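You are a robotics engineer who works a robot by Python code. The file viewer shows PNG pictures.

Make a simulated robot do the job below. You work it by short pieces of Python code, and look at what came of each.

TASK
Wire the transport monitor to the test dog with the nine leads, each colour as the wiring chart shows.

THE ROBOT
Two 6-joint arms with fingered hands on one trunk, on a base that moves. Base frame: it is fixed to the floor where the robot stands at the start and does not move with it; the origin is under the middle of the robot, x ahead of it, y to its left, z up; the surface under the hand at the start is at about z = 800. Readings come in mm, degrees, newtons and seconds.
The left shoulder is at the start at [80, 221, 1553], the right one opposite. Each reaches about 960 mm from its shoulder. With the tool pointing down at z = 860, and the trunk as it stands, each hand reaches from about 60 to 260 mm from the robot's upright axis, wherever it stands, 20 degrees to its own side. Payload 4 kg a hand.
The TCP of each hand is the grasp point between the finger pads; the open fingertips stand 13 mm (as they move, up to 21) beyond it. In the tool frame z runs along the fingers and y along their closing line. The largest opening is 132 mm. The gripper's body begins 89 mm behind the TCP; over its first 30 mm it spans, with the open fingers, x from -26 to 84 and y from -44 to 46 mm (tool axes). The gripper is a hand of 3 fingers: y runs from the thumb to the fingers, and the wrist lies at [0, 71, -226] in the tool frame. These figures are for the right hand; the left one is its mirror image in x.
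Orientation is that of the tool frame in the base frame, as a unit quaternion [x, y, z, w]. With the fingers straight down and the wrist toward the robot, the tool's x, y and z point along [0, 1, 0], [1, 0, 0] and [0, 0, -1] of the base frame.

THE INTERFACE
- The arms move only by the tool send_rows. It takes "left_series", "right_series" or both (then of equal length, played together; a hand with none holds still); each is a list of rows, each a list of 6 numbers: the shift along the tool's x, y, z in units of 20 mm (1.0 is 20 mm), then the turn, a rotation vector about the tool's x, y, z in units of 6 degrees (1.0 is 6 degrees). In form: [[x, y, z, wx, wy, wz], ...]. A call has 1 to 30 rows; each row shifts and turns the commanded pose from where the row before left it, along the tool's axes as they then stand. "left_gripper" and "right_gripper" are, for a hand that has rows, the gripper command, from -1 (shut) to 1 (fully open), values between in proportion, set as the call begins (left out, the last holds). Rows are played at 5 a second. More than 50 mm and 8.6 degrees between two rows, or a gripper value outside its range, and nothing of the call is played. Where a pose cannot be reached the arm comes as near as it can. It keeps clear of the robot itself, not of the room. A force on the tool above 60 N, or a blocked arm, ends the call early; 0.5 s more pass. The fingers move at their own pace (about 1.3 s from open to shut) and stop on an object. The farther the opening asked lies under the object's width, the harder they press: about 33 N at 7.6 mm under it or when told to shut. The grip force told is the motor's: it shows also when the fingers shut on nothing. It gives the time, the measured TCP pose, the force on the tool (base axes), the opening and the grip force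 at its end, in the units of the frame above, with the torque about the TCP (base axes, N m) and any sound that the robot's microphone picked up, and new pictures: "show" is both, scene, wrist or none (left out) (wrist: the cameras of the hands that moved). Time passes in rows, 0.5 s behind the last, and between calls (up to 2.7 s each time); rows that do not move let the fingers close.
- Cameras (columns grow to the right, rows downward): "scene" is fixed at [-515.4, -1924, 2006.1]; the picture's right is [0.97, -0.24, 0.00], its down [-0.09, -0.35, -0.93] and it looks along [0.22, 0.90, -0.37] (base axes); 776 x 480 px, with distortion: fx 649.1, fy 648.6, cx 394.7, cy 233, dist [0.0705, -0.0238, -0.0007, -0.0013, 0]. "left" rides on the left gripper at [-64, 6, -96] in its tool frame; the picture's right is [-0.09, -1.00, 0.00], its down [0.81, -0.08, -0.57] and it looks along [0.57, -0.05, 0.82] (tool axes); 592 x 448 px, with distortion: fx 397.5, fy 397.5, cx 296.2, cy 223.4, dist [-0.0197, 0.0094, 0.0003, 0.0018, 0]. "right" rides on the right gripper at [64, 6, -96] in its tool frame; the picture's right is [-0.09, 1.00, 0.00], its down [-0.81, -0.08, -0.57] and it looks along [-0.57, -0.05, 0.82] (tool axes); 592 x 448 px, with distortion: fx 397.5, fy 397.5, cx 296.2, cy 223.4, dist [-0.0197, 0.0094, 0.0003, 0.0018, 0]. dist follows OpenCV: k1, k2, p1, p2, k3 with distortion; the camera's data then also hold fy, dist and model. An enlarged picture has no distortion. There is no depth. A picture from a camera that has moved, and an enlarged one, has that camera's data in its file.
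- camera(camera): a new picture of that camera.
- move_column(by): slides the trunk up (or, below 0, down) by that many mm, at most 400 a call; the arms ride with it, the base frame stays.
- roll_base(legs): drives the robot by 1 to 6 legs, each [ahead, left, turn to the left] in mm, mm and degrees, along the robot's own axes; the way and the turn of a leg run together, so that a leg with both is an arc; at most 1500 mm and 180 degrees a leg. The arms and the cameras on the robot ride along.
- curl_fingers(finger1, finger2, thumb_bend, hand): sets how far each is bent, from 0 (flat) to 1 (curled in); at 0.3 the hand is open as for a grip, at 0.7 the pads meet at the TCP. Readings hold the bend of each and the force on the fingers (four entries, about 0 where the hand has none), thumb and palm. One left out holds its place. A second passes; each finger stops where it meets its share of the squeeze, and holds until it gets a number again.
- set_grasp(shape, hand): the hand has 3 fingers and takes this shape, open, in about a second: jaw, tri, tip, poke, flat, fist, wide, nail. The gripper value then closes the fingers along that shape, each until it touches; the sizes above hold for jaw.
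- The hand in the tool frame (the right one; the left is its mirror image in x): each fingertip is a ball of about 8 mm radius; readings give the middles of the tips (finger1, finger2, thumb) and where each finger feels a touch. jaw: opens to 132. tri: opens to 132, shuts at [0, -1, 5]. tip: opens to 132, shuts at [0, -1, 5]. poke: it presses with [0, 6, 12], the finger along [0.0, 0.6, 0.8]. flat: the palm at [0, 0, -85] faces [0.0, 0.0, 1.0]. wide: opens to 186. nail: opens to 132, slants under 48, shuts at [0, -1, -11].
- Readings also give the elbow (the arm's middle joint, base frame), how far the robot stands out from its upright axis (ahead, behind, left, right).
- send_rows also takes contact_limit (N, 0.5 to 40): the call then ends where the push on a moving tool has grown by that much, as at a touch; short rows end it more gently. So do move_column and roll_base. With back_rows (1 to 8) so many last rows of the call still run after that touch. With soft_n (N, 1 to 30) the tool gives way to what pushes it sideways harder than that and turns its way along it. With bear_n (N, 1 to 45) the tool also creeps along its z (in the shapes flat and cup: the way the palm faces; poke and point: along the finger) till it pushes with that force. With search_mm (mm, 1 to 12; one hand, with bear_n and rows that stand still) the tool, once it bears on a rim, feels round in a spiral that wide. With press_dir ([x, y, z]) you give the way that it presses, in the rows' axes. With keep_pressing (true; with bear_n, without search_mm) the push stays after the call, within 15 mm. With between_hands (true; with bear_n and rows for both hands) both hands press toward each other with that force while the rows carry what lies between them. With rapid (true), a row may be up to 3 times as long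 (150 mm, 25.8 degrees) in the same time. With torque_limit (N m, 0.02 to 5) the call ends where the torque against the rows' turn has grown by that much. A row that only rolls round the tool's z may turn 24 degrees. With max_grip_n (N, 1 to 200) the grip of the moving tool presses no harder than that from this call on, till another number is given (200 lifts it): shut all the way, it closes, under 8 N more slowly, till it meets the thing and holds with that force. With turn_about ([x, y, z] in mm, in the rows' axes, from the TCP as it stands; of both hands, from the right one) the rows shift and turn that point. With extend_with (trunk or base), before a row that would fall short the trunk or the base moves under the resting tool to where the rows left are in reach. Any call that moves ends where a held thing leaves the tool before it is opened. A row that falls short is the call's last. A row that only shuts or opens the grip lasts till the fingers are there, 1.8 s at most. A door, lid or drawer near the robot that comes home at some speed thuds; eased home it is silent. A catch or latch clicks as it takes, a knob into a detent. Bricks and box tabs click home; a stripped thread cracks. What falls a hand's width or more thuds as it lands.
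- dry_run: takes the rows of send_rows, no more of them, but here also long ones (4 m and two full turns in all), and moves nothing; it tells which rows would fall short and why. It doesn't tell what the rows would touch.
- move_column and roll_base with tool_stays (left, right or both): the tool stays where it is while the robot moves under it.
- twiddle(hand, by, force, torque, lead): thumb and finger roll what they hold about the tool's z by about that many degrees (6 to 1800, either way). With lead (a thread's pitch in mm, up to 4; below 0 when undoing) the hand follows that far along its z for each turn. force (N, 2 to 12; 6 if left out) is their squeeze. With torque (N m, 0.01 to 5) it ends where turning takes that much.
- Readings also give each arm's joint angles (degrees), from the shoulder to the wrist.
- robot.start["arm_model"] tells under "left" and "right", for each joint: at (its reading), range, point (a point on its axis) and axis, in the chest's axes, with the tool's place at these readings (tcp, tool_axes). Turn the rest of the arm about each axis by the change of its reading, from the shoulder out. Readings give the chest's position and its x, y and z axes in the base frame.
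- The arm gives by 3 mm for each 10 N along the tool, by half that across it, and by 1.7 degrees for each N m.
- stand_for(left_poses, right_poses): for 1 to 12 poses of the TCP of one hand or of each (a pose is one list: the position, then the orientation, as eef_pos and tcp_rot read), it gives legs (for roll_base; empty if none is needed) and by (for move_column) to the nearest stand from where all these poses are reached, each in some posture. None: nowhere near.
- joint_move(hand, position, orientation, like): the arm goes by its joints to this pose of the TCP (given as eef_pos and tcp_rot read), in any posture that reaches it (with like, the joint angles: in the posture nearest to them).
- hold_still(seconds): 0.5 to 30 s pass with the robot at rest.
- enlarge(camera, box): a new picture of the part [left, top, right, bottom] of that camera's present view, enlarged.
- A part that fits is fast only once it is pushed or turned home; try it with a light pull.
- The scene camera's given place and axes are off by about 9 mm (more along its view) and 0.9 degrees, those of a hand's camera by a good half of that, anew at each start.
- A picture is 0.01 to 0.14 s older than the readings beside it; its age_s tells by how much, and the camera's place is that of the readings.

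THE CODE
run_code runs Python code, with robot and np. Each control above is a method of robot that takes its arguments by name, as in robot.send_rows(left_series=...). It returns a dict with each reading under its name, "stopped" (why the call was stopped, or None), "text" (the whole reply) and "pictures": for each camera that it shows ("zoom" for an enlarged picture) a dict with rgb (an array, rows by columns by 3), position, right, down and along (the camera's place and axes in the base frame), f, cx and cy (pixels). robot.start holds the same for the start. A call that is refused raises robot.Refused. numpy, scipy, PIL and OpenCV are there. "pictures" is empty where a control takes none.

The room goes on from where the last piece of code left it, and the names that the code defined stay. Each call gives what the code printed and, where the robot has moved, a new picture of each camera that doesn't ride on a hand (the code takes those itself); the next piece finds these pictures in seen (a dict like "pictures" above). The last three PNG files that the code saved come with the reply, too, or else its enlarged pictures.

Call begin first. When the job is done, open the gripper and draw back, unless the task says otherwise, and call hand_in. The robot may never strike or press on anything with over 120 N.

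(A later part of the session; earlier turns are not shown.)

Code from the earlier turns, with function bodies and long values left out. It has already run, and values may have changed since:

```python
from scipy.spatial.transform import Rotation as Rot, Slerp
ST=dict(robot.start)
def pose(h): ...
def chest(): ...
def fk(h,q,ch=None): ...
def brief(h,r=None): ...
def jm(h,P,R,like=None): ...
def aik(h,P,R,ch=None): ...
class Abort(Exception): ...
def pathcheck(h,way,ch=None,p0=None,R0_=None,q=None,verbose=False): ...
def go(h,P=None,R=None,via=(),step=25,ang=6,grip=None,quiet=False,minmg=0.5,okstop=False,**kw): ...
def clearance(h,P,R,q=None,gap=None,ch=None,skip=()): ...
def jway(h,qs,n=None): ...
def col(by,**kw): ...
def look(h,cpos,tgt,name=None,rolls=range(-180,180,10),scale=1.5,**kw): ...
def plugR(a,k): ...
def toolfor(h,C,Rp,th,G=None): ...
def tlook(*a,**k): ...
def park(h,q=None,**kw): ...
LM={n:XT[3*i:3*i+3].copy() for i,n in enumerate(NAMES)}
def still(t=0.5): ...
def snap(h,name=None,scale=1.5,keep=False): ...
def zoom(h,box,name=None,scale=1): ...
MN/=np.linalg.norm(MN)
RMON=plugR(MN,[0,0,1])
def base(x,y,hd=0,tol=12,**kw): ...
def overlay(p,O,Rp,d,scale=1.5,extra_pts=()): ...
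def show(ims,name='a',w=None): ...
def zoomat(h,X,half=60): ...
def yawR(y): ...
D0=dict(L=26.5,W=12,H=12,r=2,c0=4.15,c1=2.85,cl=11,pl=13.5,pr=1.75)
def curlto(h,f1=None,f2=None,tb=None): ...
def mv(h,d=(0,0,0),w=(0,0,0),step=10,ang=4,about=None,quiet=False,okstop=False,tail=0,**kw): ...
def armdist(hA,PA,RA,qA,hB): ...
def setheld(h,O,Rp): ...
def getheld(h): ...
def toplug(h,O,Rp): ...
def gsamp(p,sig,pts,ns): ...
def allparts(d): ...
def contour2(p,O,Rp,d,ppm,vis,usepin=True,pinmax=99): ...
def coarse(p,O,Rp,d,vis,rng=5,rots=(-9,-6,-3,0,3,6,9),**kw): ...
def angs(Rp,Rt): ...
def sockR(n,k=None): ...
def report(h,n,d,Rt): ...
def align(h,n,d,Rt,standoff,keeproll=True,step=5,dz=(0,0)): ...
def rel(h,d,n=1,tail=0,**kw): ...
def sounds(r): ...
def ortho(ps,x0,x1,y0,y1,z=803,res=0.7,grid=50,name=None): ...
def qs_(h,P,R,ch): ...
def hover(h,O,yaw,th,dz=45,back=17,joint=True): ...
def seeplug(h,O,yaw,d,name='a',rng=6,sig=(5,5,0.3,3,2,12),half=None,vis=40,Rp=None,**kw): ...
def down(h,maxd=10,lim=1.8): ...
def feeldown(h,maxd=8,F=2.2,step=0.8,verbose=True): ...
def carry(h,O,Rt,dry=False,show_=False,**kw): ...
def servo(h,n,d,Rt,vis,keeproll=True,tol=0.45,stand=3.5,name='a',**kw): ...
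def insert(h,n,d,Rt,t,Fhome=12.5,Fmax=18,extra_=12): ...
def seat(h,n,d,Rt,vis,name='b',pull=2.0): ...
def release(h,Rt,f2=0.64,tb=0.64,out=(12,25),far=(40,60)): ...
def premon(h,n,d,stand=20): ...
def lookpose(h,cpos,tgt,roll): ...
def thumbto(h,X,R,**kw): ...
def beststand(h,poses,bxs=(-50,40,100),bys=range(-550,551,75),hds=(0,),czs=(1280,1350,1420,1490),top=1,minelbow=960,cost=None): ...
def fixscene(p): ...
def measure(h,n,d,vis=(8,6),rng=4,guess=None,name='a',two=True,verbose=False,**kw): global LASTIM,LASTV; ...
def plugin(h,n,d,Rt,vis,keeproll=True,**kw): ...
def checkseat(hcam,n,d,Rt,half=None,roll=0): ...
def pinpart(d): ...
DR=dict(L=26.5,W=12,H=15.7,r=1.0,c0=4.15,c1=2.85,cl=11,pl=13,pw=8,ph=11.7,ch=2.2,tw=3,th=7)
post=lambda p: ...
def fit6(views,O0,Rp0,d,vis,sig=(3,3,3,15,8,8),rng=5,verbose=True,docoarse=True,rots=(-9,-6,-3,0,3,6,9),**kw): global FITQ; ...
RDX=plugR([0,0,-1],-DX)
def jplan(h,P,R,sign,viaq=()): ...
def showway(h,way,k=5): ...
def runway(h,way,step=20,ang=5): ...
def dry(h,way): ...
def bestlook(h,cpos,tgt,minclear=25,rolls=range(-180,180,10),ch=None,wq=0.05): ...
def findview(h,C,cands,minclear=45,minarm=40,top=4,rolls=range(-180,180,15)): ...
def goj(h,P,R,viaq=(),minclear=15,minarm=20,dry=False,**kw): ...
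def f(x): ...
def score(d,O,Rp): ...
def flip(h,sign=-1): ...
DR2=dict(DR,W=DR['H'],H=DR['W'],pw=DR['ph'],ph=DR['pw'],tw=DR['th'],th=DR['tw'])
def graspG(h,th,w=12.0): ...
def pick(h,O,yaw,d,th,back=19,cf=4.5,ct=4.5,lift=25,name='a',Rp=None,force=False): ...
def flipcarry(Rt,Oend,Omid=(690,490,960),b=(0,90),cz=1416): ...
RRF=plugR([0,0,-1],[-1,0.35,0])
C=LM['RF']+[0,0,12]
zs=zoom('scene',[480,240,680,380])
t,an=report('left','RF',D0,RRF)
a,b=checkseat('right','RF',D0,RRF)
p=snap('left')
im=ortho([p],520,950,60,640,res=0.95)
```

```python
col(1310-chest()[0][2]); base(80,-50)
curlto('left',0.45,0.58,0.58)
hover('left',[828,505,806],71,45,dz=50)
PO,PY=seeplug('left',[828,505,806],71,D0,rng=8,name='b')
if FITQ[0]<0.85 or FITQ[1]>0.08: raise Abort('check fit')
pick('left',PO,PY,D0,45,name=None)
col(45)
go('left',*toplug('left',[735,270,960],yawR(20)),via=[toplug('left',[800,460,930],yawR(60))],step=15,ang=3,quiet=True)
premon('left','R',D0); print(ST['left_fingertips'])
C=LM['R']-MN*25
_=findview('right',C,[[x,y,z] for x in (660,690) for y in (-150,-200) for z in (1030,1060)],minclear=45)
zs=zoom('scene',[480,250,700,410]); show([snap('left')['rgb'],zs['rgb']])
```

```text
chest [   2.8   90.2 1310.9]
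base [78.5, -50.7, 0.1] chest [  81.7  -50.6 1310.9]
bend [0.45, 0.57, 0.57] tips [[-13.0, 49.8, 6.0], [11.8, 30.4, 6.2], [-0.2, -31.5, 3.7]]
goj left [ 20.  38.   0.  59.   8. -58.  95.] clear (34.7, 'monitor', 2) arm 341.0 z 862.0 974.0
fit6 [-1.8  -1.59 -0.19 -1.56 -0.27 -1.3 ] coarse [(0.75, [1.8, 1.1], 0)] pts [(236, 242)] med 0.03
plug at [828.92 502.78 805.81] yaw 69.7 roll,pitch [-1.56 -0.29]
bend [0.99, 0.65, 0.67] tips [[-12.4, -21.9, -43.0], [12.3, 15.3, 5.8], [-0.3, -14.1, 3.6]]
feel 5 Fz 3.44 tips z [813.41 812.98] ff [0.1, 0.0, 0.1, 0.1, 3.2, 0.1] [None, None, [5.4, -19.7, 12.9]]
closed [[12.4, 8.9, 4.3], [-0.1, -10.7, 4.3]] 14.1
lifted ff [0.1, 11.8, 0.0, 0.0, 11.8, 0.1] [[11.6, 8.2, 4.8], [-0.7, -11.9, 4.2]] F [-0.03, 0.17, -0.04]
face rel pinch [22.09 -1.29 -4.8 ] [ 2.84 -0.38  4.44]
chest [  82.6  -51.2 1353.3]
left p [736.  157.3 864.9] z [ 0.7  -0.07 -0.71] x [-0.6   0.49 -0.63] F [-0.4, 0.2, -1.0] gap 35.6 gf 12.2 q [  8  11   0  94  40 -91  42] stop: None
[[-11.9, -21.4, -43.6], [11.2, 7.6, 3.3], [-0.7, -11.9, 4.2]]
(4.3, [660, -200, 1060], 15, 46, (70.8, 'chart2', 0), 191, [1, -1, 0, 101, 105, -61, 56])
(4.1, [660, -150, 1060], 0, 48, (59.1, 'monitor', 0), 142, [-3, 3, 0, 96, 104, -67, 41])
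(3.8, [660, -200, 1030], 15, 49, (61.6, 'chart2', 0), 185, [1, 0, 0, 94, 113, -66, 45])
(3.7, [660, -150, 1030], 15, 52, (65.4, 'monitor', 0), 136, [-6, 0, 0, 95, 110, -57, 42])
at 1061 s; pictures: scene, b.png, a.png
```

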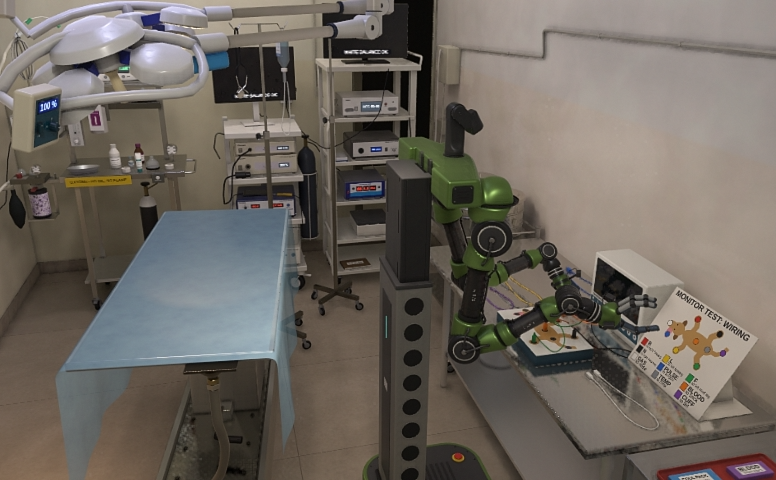

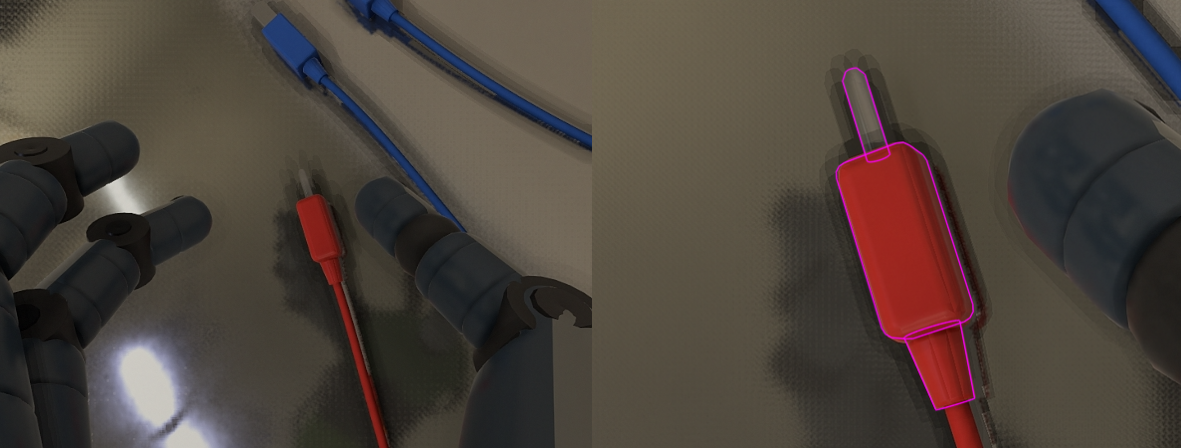

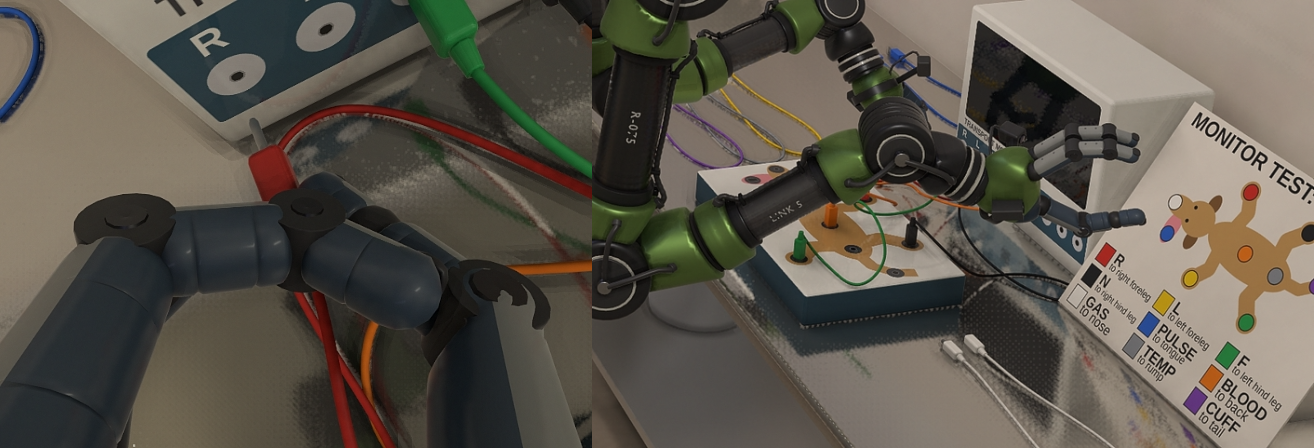

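```python
look('right',[670,-170,1040],C,rolls=[10,15])
measure('left','R',D0,vis=(8,6),rng=6,name='b'); t,an=report('left','R',D0,RMON); print(FITQ,ST['left_fingertips'][1:])
if FITQ[0]<0.7 or FITQ[1]>0.1 or np.hypot(an[1],an[2])>14: raise Abort('check fit')
g=plugin('left','R',D0,RMON,(8,6))
```

```text
roll 10 P [701.12 -73.27 985.02]
goj right [ -2.   2.   0.  94. 109. -63.  46.] clear (45.3, 'chart2', 1) arm 156.0 z 980.0 1123.0
 left loc [-0.1  0.1 -0. ] right loc [-0.2 -0.   0.3]
tip rel R (axial,lat,up) [-19.69   0.58   1.59] roll,pitch,yaw [-1.13  1.46 -0.01]
(0.9846938775510204, 0.0662650696882884) [[11.2, 7.6, 3.3], [-0.7, -11.9, 4.2]]
 left loc [ 0.2  0.  -0.4] right loc [-0.2 -0.1  0.3]
tip rel R (axial,lat,up) [-3.31 -0.52 -0.19] roll,pitch,yaw [-1.3   0.29  0.14]
0.0:0.2 1.5:0.3 3.0:0.8 4.5:2.0 6.0:3.8 7.5:2.9 9.0:3.9 10.5:5.6 12.0:8.2 13.5:8.7 15.0:9.6(1,2) 16.5:8.1(2,1) 18.0:8.7(2,1)['heard: snap'] 19.5:9.3(2,2) 21.0:11.9(2,1) 22.5:14.9(4,1) snapped True
pull -3.8 -2.6 -0.5 -0.6 1.3 3.8
 left loc [0.4 0.  0.2] right loc [-0.9  0.2  0.1]
face rel socket [-0.79 -0.42 -0.31] [-0.38  2.54 -0.62]
at 1088 s; pictures: scene, b.png, a.png
```

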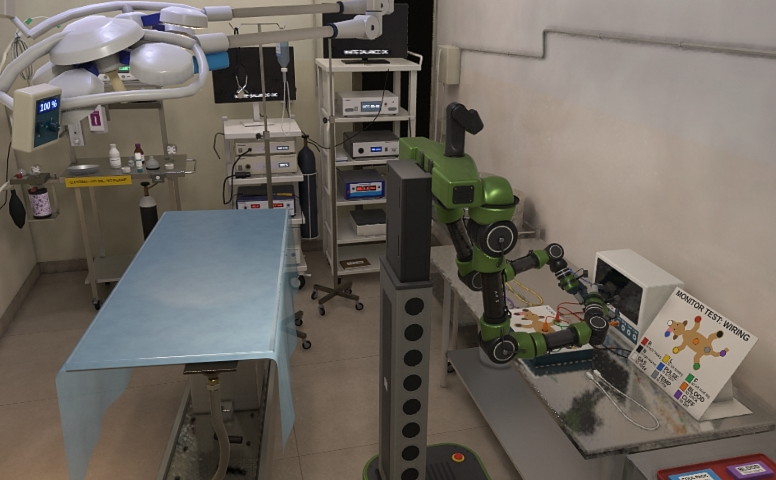

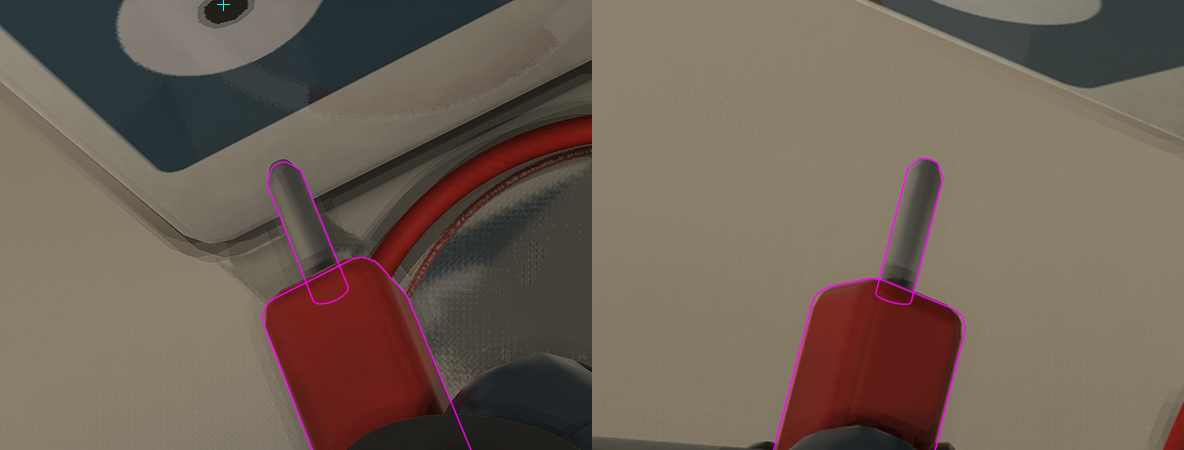

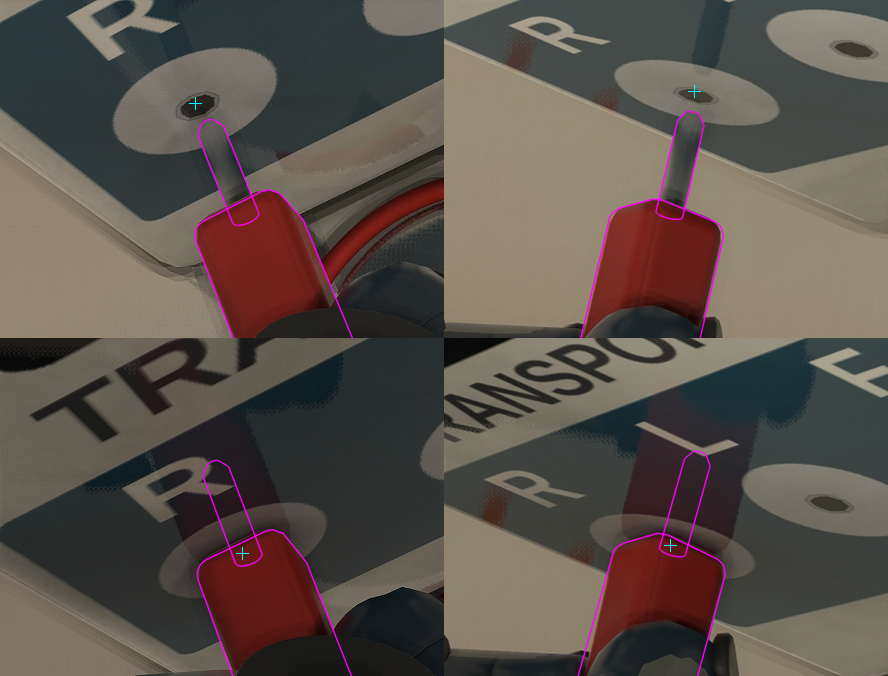

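```python
release('left',RMON,f2=0.63,tb=0.63,out=(12,25),far=(30,90))
a,b=checkseat('right','R',D0,RMON)
mv('right',[-30,-20,50],quiet=True); park('right')
goj('left',*toolfor('left',[700,380,1050],yawR(80),42),quiet=True)
col(1290-chest()[0][2]); base(110,40)
curlto('left',0.45,0.58,0.58)
hover('left',[866,583,806],91,40,dz=50,joint=False)
PO,PY=seeplug('left',[866,583,806.3],91,DR,rng=8,name='a'); show([b],'b')
```

```text
released F [1.06, 0.29, -0.17] [0.0, 0.0, 0.0, 0.0, 0.0, 0.0]
F [-0.6, 0.1, -0.4] []
F [-0.5, 0.2, 1.1] []
R face rel socket [-0.69 -0.07 -0.18] [-6.44 -0.88 -1.87]
goj right [ 20. -14.   0. 140.   0. -62.  20.] clear (84.6, 'monitor', 0) arm 182.0 z 1020.0 1133.0
goj left [ 10.  25.   0. 108.  -8. -91. 113.] clear (36.2, 'monitor', 1) arm 339.0 z 977.0 1056.0
chest [  82.2  -51.6 1295.1]
base [110.5, 40.2, 0.2] chest [ 114.2   38.2 1293.8]
bend [0.45, 0.57, 0.58] tips [[-12.5, 48.6, 5.4], [12.0, 29.0, 4.8], [0.1, -31.0, 4.9]]
fit6 [-2.31  0.3   0.54 -1.73  1.01  0.44] coarse [(0.77, [0.4, 2.1], 0)] pts [(235, 248)] med 0.06
plug at [865.74 580.68 806.84] yaw 91.4 roll,pitch [-1.72  1.01]
at 1114 s; pictures: scene, a.png, b.png
```

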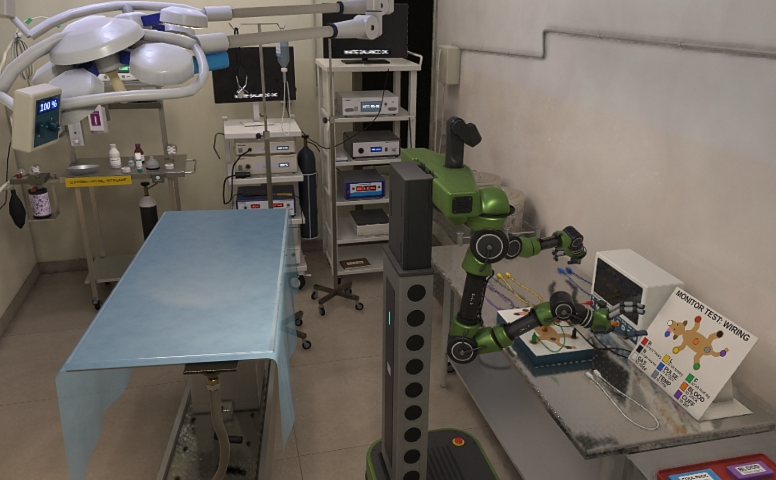

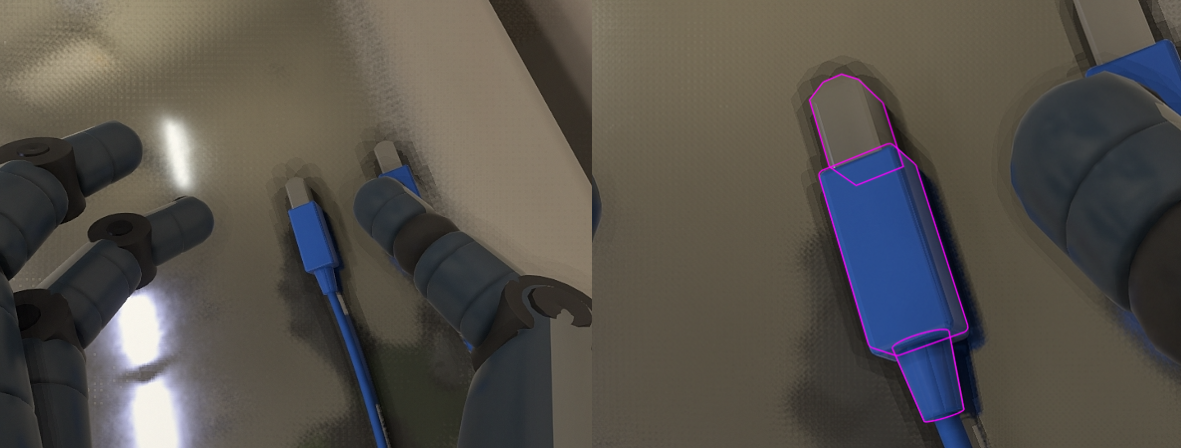

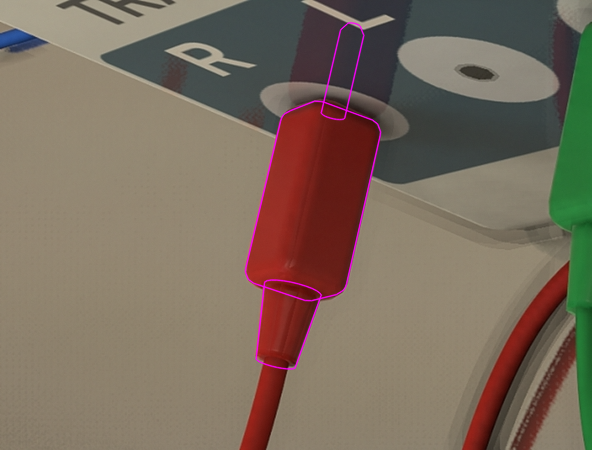

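```python
import inspect
pick('left',PO,PY,DR,40)
```

```text
bend [1.0, 0.65, 0.66] tips [[-11.8, -22.2, -42.5], [12.1, 15.8, 4.8], [0.3, -14.5, 4.1]]
feel 6 Fz 4.45 tips z [812.92 809.71] ff [0.0, 0.1, 0.0, 0.0, 4.0, 0.1] [None, None, [5.2, -20.5, 13.4]]
closed [[12.0, 7.9, 3.3], [-0.4, -11.9, 3.5]] 13.3
lifted ff [0.0, 12.0, 0.0, 0.1, 12.1, 0.1] [[12.0, 7.9, 3.3], [-0.1, -12.3, 4.4]] F [-0.16, 0.07, -0.13]
face rel pinch [19.57 -1.63 -3.78] [ 0.85 -0.88  5.56]
at 1128 s; pictures: scene, a.png
```

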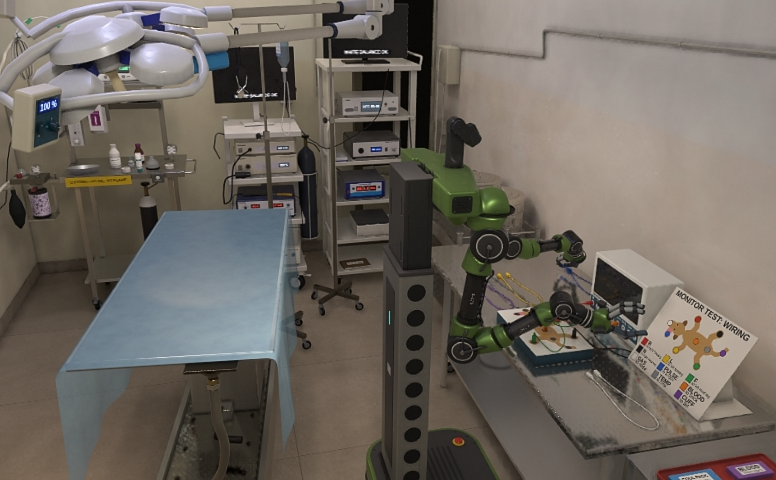

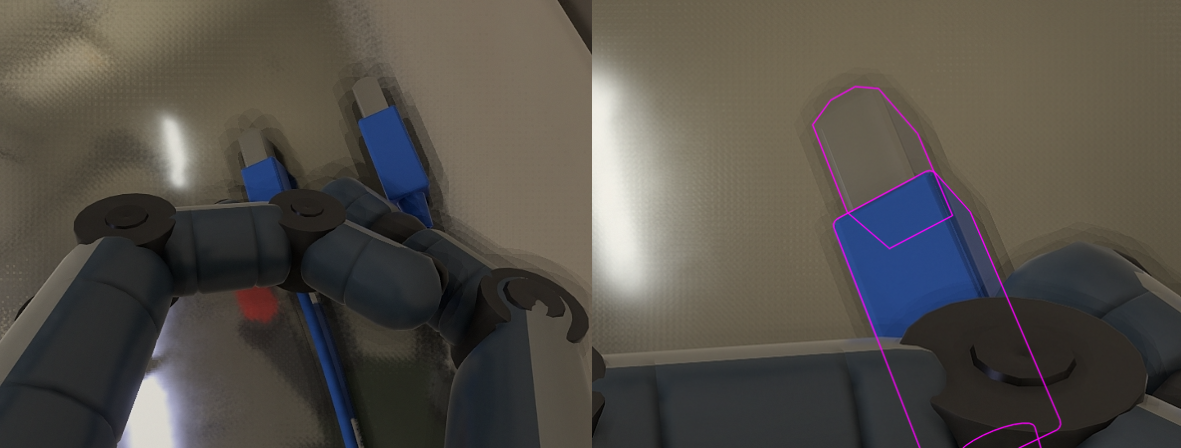

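```python
flipcarry(RDX,[630,350,970])
brief('left')
for O in [LM['tongue']+[0,0,90],LM['tongue']+[0,0,33],LM['tongue']+[0,0,-10]]:
    P,R=toplug('left',O,RDX); print([(t[0].round(),round(t[1])) for t in aik('left',P,R)][:4])
p=snap('left','a')
```

```text
chest [ 113.9   40.1 1416.5]
base [1.9, 90.0, -0.1] chest [   4.9   89.7 1416.5]
left p [ 757.6  307.1 1087.7] z [ 0.88 -0.02 -0.47] x [-0.17 -0.95 -0.27] F [-0.2, -0.5, -0.1] gap 35.7 gf 12.4 q [  3  11   0  98  61 -18 107] stop: None
left p [ 727.3  438.7 1150.2] z [ 0.87  0.43 -0.22] x [ 0.44 -0.9  -0.03] F [0.0, 0.4, -0.3] gap 35.7 gf 12.1 q [  3   9   0 100  66  21 104] stop: None
left p [623.5 350.6 992.8] z [ 0.66  0.1  -0.75] x [ 0.67 -0.52  0.52] F [0.2, -0.3, -0.5] gap 35.7 gf 12.6 q [ -7   0   0 112 126  61  85] stop: None
[[12.7, 8.2, 2.2], [-0.1, -12.3, 4.4]] 12.6
left p [623.5 350.6 992.8] z [ 0.66  0.1  -0.75] x [ 0.67 -0.52  0.52] F [0.2, -0.3, -0.5] gap 35.7 gf 12.6 q [ -7   0   0 112 126  61  85] stop: None
[(array([-51.,  -8.,   0., 114., -73., -97., -71.]), 18), (array([-51.,  -8.,   0., 114., 107.,  97., 109.]), 18)]
[(array([-51.,  -9.,   0., 105., -72., -94., -62.]), 21), (array([-51.,  -9.,   0., 105., 108.,  94., 118.]), 21)]
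[(array([-51.,  -9.,   0.,  97., -72., -92., -55.]), 23), (array([-51.,  -9.,   0.,  97., 108.,  92., 125.]), 23)]
at 1149 s; pictures: scene, a.png
```

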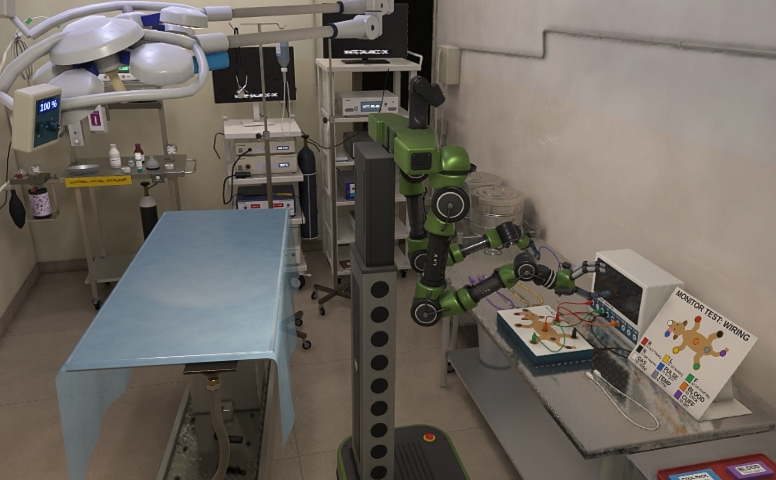

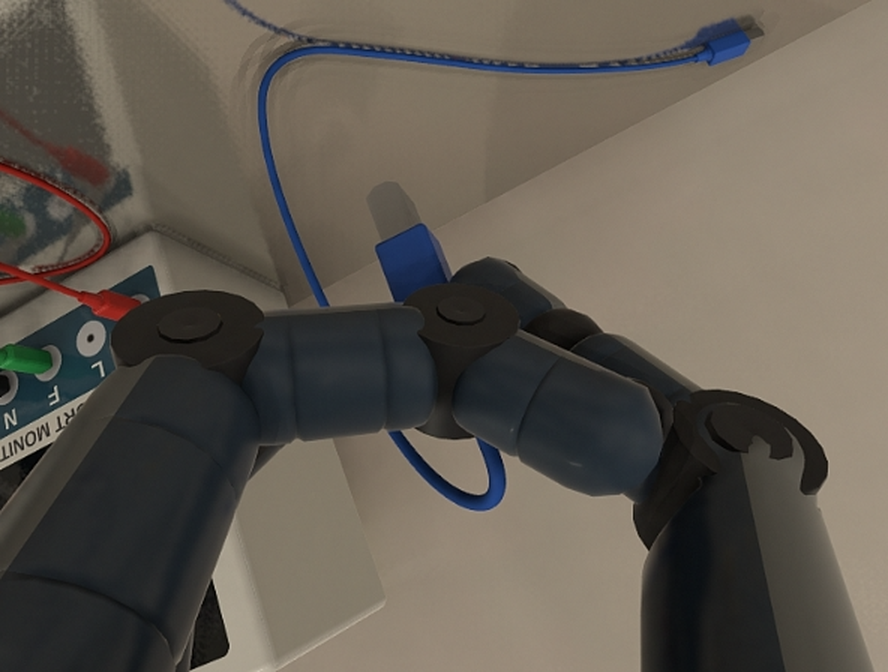

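```python
h='left'
P,R=toplug(h,LM['tongue']+[0,0,45],RDX)
way=[toplug(h,LM['tongue']+[30,60,110],RDX),(P,R)]
print(pathcheck(h,way))
for t in aik(h,P,R):
    if t[0][5]>0: print(t[0].round(),clearance(h,P,R,t[0]),armdist(h,P,R,t[0],'right'))
go(h,P,R,via=way[:1],step=15,ang=3,quiet=True); brief(h)
C=LM['tongue']+[0,0,15]
o=findview('right',C,[C+[dx,dy,dz] for dx in (40,90,140) for dy in (-260,-300) for dz in (150,180)],top=6)
```

```text
(np.float64(20.590528156540074), np.float64(2.7919953491049796), array([-51.46,  -9.02,   0.  , 107.  , 107.66,  94.41, 116.17]))
[-51.  -9.   0. 107. 108.  94. 116.] (36.1, 'dog', 1) 157.0
left p [452.7 136.2 910. ] z [ 0.66  0.1  -0.75] x [ 0.67 -0.52  0.52] F [-0.1, 0.2, 0.1] gap 35.7 gf 12.5 q [-52  -9   0 107 108  96 117] stop: None
(4.5, [501, -122, 1041], 30, 27, (84.9, 'dog', 0), 120, [9, -11, 0, 120, 66, -66, 123])
(4.3, [501, -122, 1011], 30, 32, (61.1, 'dog', 0), 115, [10, -12, 0, 115, 70, -64, 121])
(4.3, [501, -162, 1041], 30, 29, (88.9, 'dog', 0), 137, [17, -10, 0, 118, 72, -72, 121])
(4.1, [501, -162, 1011], 30, 34, (65.2, 'dog', 0), 137, [18, -11, 0, 113, 76, -70, 120])
(3.0, [551, -122, 1041], 15, 37, (86.9, 'dog', 0), 120, [11, -1, 0, 110, 70, -77, 121])
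(2.8, [551, -162, 1041], 15, 35, (90.4, 'dog', 0), 132, [17, 0, 0, 108, 75, -80, 120])
at 1153 s; pictures: scene
```

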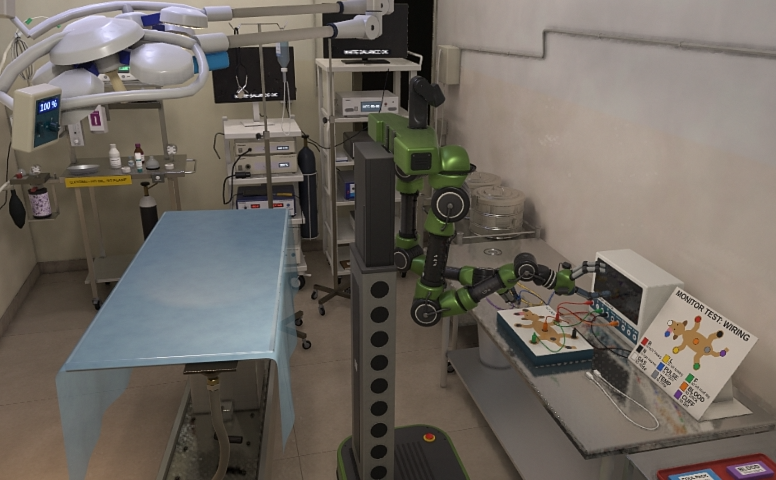

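```python
p=look('right',[515,-122,1045],C,rolls=range(15,45,5))
show([p['rgb'],snap('left')['rgb']],'b')
measure('left','tongue',DR,vis=(8,6),rng=6); report('left','tongue',DR,RDX)
```

```text
roll 20 P [498.09 -29.71 977.58]
goj right [ 11.  -9.   0. 116.  72. -71. 115.] clear (85.8, 'dog', 1) arm 122.0 z 974.0 1176.0
 left loc [-1.6  1.1 -0.5] right loc [-0.1  0.4  0.2]
tip rel tongue (axial,lat,up) [-30.66  -0.26  -1.5 ] roll,pitch,yaw [-0.62  3.93 -0.76]
at 1159 s; pictures: scene, b.png, a.png
```

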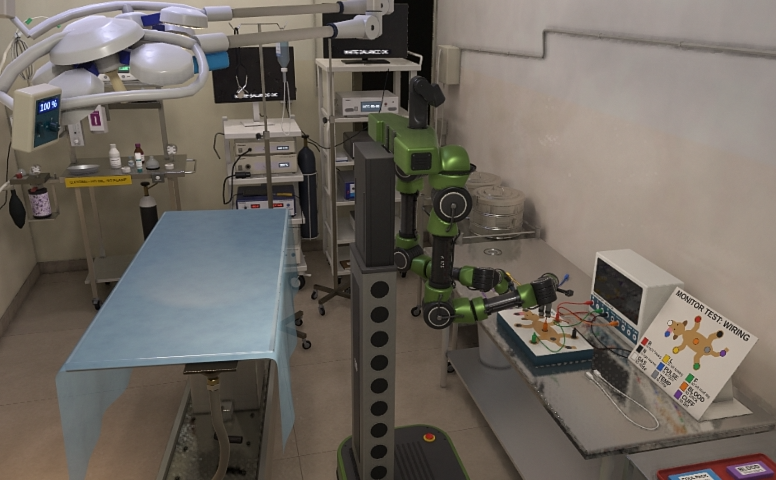

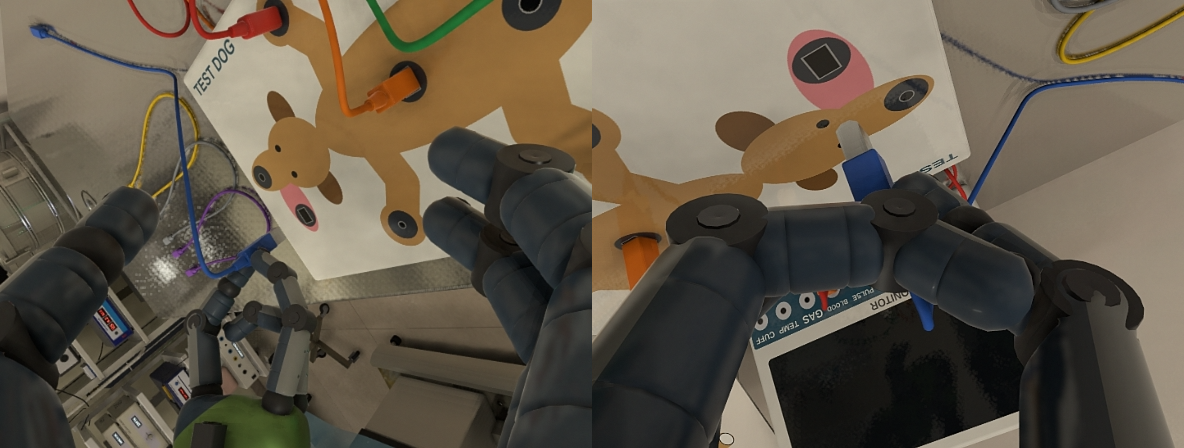

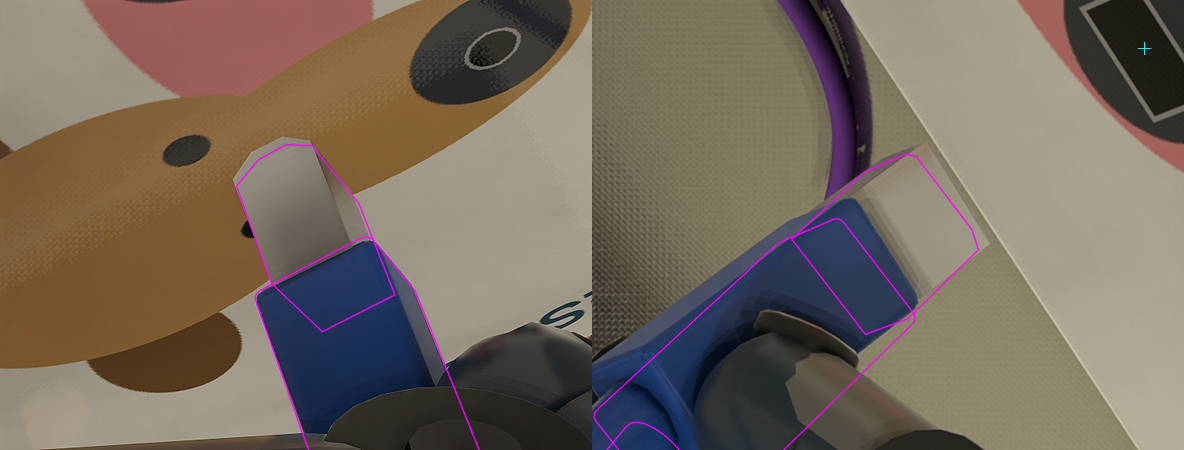

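```python
for i in range(2):
    O,Rp=getheld('left')
    O2,Rp2=fit6(LASTV,O+Rp[:,0]*1.5,Rp@Rot.from_rotvec([0,np.radians(3),0]).as_matrix(),DR,(8,14),rng=6,verbose=False); setheld('left',O2,Rp2); print(FITQ); report('left','tongue',DR,RDX)
show([overlay(z,O2,Rp2,DR,1) for z in LASTV],'a')
```

```text
(0.9107142857142857, 0.04335967168191234)
tip rel tongue (axial,lat,up) [-29.13  -0.04  -1.25] roll,pitch,yaw [ 0.   -1.59 -1.11]
(0.9107142857142857, 0.043432756643804464)
tip rel tongue (axial,lat,up) [-29.14  -0.04  -1.25] roll,pitch,yaw [ 0.01 -1.6  -1.11]
at 1159 s; pictures: a.png
```

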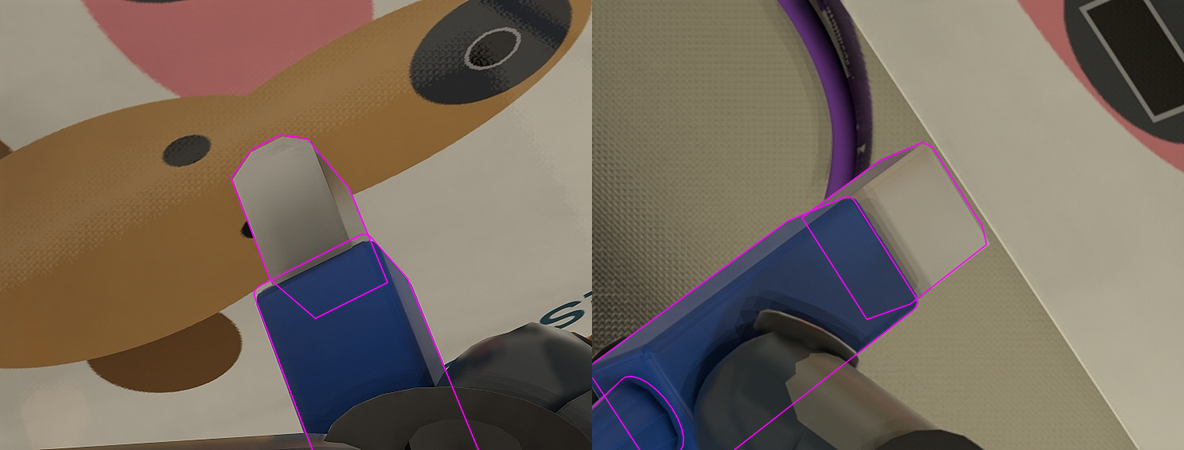

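```python
plugin('left','tongue',DR,RDX,(8,14),keeproll=False)
```

```text
left loc [0.  0.1 0. ] right loc [-0.   0.3  0.2]
tip rel tongue (axial,lat,up) [-3.53  0.26  0.98] roll,pitch,yaw [-0.51 -0.59 -0.12]
 left loc [0.  0.2 0.1] right loc [ 0.3 -0.3  0.5]
tip rel tongue (axial,lat,up) [-3.26  0.79  0.14] roll,pitch,yaw [0.08 0.48 0.34]
0.0:0.2 1.5:0.4 3.0:1.8(2,1) 4.5:2.5(2,0) 6.0:4.2(2,1) 7.5:3.3(2,1) 9.0:4.0(2,1) 10.5:6.0(2,1) 12.0:7.5 13.5:9.4(2,2) 15.0:10.1(2,2) 16.5:10.3(2,1) 18.0:9.1['heard: snap'] 19.5:10.7(2,1) 21.0:13.1(3,2) snapped True
pull -4.2 -3.2 -0.9 1.0 4.2
 left loc [0. 0. 0.] right loc [-0.2  1.2 -0.2]
face rel socket [0.47 0.41 0.19] [ 0.01 -1.76 -0.47]
at 1182 s; pictures: scene, a.png
```

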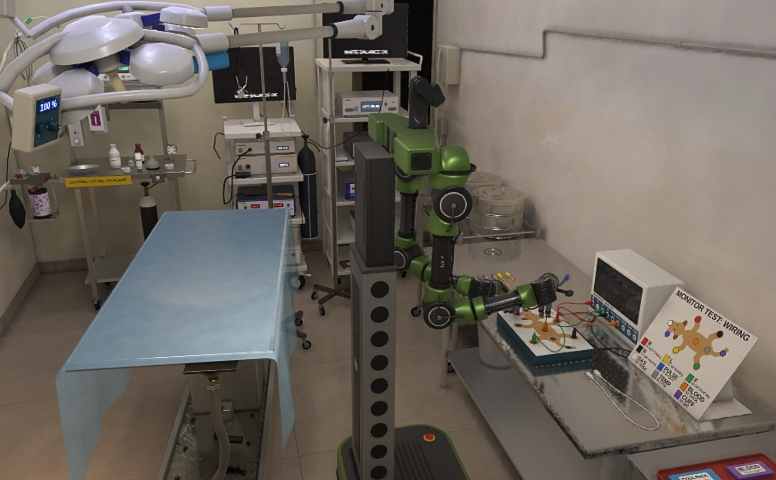

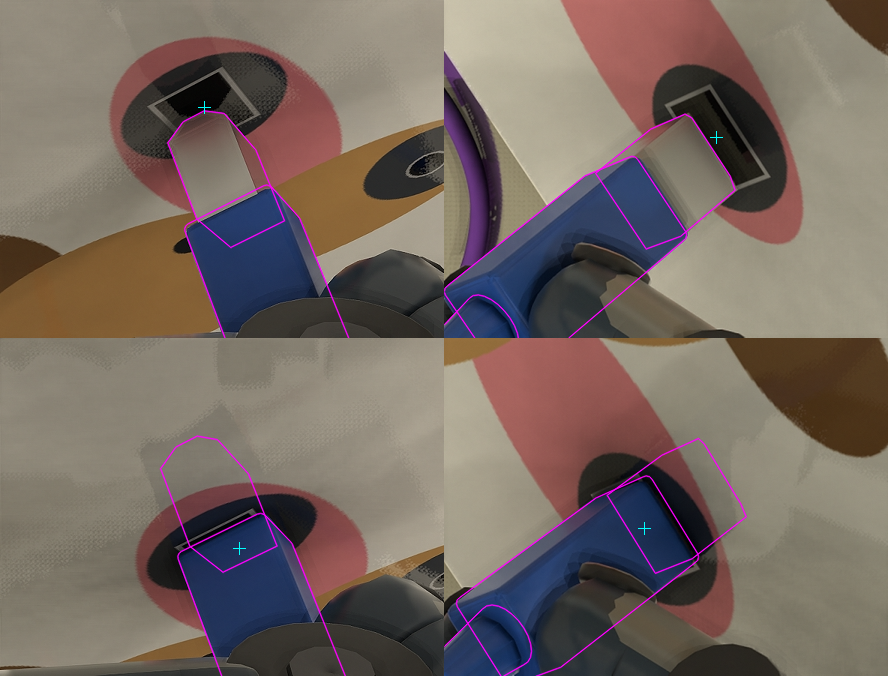

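```python
release('left',RDX,out=(18,28),far=(90,15))
a,b=checkseat('right','tongue',DR,RDX); show([a,b],'a')
```

```text
released F [0.1, -0.16, -0.66] [0.0, 0.1, 0.1, 0.1, 0.0, 0.0]
F [-0.6, 0.0, 0.2] []
F [-0.6, -0.1, -0.8] []
tongue face rel socket [-1.16  0.    0.07] [ 0.21 -1.25 -2.28]
at 1186 s; pictures: scene, a.png
```

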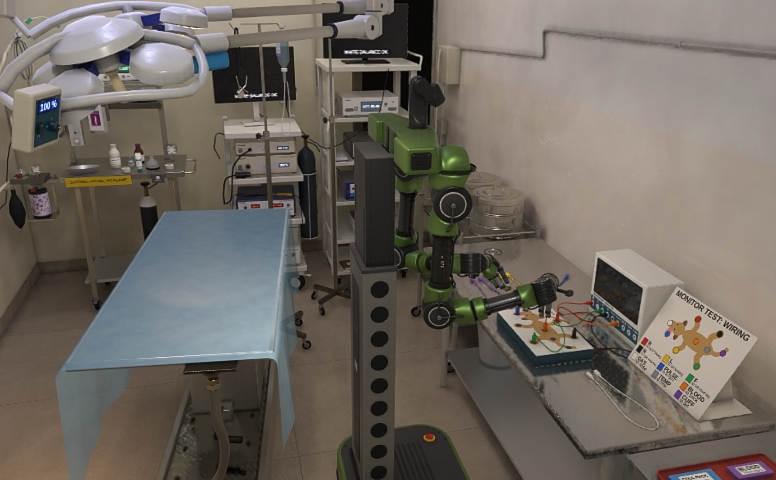

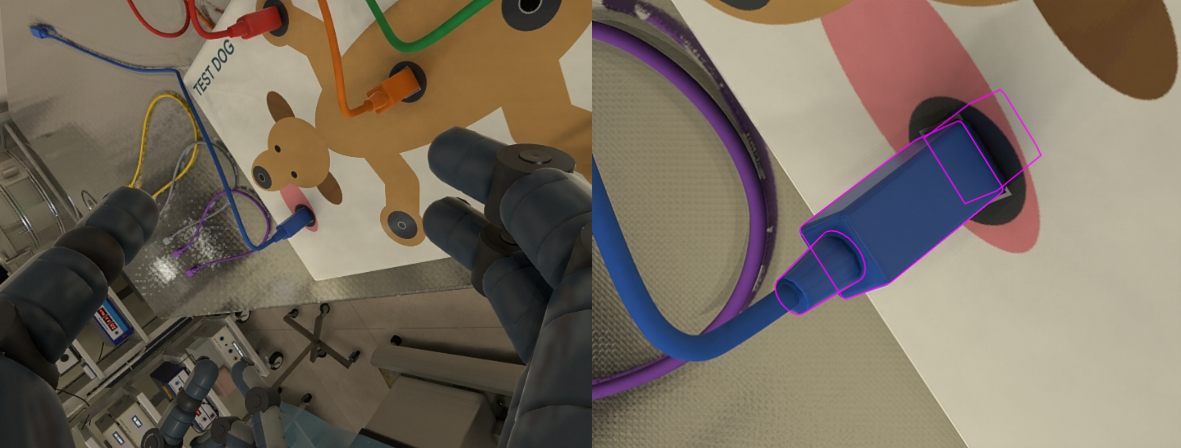

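```python
mv('right',[-30,-20,50]); park('right')
O,Rp=getheld('left'); print(O)
go('left',*toplug('left',[560,300,1030],RDX),via=[toplug('left',[O[0],O[1],1030],RDX)],quiet=True)
p=snap('left'); 
flip('left'); brief('left')
show([p['rgb']],'a')
```

```text
right p [ 467.9  -51.4 1027.1] z [ 0.34  0.54 -0.77] x [ 0.82 -0.57 -0.04] F [0.5, 0.1, 0.2] gap 84.0 gf 0.1 q [ 17 -11   0 127  73 -79 121] stop: None
   err [-0.1 -0.9 -0.6] 0.0
goj right [ 20. -14.   0. 140.   0. -62.  20.] clear (131.2, 'dog', 1) arm 128.0 z 1019.0 1196.0
[417.42 137.57 956.09]
180.8
left p [ 616.1  255.1 1144.1] z [ 0.95  0.25 -0.2 ] x [ 0.18 -0.93 -0.33] F [-0.3, 0.4, -0.1] gap 34.3 gf 0.1 q [-17  -9   0 119  66  18  85] stop: None
left p [ 593.5  118.9 1081.3] z [ 0.89 -0.23 -0.4 ] x [-0.43 -0.71 -0.55] F [0.5, 0.3, 0.4] gap 34.3 gf 0.1 q [-18  -9   0 119  64 -22  87] stop: None
left p [ 593.5  118.9 1081.3] z [ 0.89 -0.23 -0.4 ] x [-0.43 -0.71 -0.55] F [0.5, 0.3, 0.4] gap 34.3 gf 0.1 q [-18  -9   0 119  64 -22  87] stop: None
at 1202 s; pictures: scene, a.png
```

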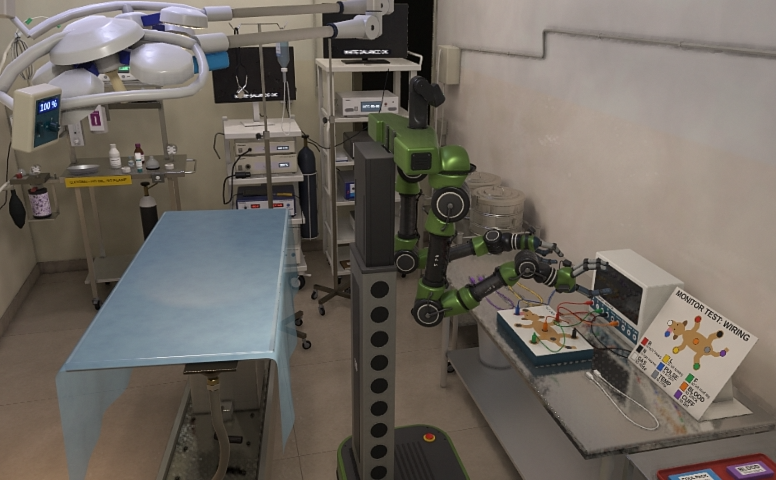

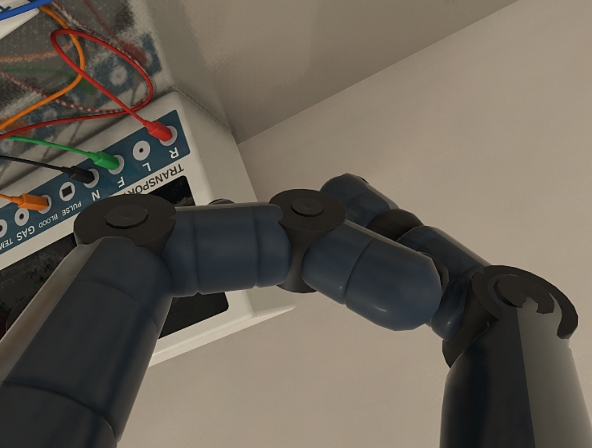

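```python
curlto('left',0.3,0.3,0.3)
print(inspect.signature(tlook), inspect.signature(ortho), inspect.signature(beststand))
p=tlook('left',[640,400,1200],[700,430,800])
o=ortho([p],400,1000,150,700,z=806,res=0.8)
show([p['rgb'],o],'a')
```

```text
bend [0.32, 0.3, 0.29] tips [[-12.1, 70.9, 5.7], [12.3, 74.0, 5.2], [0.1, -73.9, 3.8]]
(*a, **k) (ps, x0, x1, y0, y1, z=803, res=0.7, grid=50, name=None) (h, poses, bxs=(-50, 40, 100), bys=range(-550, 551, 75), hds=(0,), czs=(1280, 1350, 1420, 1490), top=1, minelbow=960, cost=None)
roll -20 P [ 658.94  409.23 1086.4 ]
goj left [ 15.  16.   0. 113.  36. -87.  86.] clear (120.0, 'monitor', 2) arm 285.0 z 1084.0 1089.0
at 1210 s; pictures: scene, a.png
```

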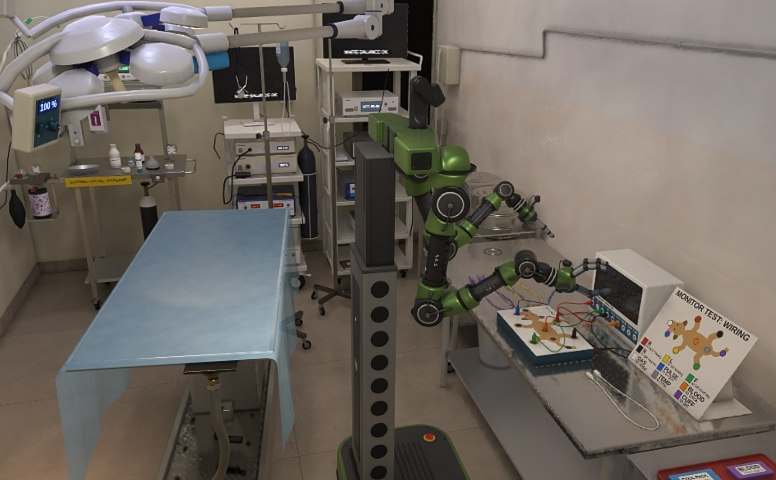

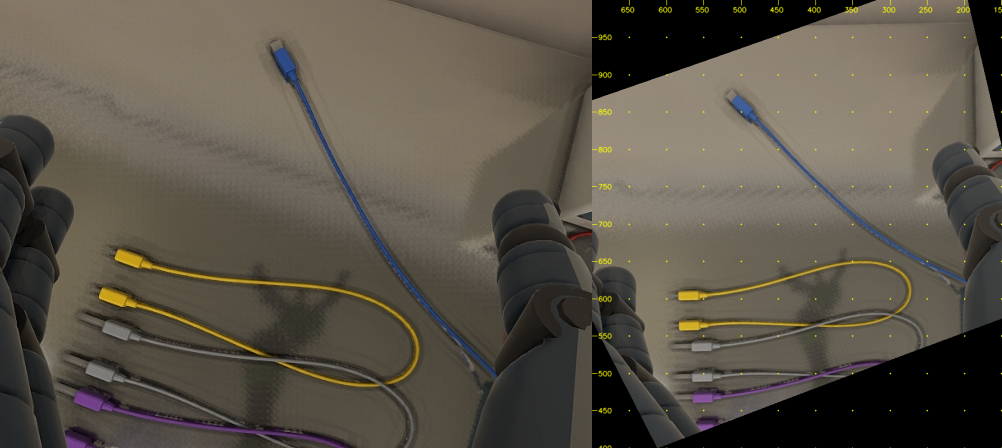

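```python
O=np.array([868,508,806.]); Rp=yawR(47)
poses=[toolfor('left',O-17*Rp[:,0]+[0,0,dz],Rp,45) for dz in (4,60)]
print(beststand('left',poses,bxs=(20,60,110),bys=range(-100,151,50),czs=(1290,1350,1416),top=5))
print([(t[0].round(),round(t[1])) for t in aik('left',*poses[0])])
```

```text
[(33, 20, 50, 0, 1290, [[15, 49, 0, 35, 24, -50, 69], [15, 47, 0, 48, 21, -60, 74]]), (40, 20, 100, 0, 1290, [[11, 45, 0, 42, 20, -52, 76], [11, 44, 0, 53, 18, -61, 79]]), (42, 20, 150, 0, 1290, [[6, 43, 0, 46, 16, -52, 82], [6, 42, 0, 56, 14, -61, 85]]), (36, 60, -50, 0, 1290, [[25, 47, 0, 38, 29, -56, 59], [25, 46, 0, 50, 26, -65, 64]]), (46, 60, 0, 0, 1290, [[20, 42, 0, 48, 25, -58, 66], [20, 41, 0, 58, 23, -67, 70]])]
[]
at 1210 s; pictures: none, as the robot has not moved
```

```python
mv('left',[0,0,30]); 
print(ST['right_eef_pos'] if 'right_eef_pos' in ST else pose('right')[0])
base(70,0); col(1310-chest()[0][2])
curlto('left',0.45,0.58,0.58)
hover('left',O,47,45,dz=50)
PO,PY=seeplug('left',O,47,DR,rng=8,name=None); print(FITQ); i1=overlay(zoomat('left',PO-12*yawR(PY)[:,0],80),PO,yawR(PY),DR,1)
PO2,PY2=seeplug('left',O,47,DR2,rng=8,name=None); print(FITQ); i2=overlay(zoomat('left',PO-12*yawR(PY)[:,0],80),PO2,yawR(PY2),DR2,1)
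show([i1,i2],'a')
```

```text
left p [ 657.2  407.6 1116. ] z [ 0.65  0.26 -0.72] x [-0.71 -0.15 -0.69] F [0.8, -0.3, 0.3] gap 134.6 gf 0.1 q [ 15  18   0 117  35 -92  89] stop: None
   err [ 1.1 -2.   0.6] 0.0
[519.7, -323.3, 1195.0]
base [69.8, 1.7, 0.0] chest [  72.6    2.3 1417.2]
chest [  74.     1.2 1312.8]
bend [0.45, 0.57, 0.57] tips [[-12.0, 49.7, 5.1], [12.4, 29.7, 6.7], [-0.7, -31.0, 4.4]]
goj left [ 20.  40.   0.  56.  24. -63.  68.] clear (37.6, 'table', 2) arm 367.0 z 863.0 1000.0
fit6 [-0.32 -0.04 -0.32 -2.8  -1.56  0.08] coarse [(0.66, [0.4, 0.0], 0)] pts [(207, 249)] med 0.03
plug at [867.82 507.74 805.68] yaw 47.1 roll,pitch [-2.8  -1.55]
(0.8313253012048193, 0.03346205794954817)
fit6 [-0.65 -0.1   0.03 -0.02 -1.74  0.11] coarse [(0.77, [0.4, 0.7], 0)] pts [(231, 248)] med 0.04
plug at [867.63 507.46 806.03] yaw 47.1 roll,pitch [-0.02 -1.74]
(0.9314516129032258, 0.0350735013570853)
at 1222 s; pictures: scene, a.png
```

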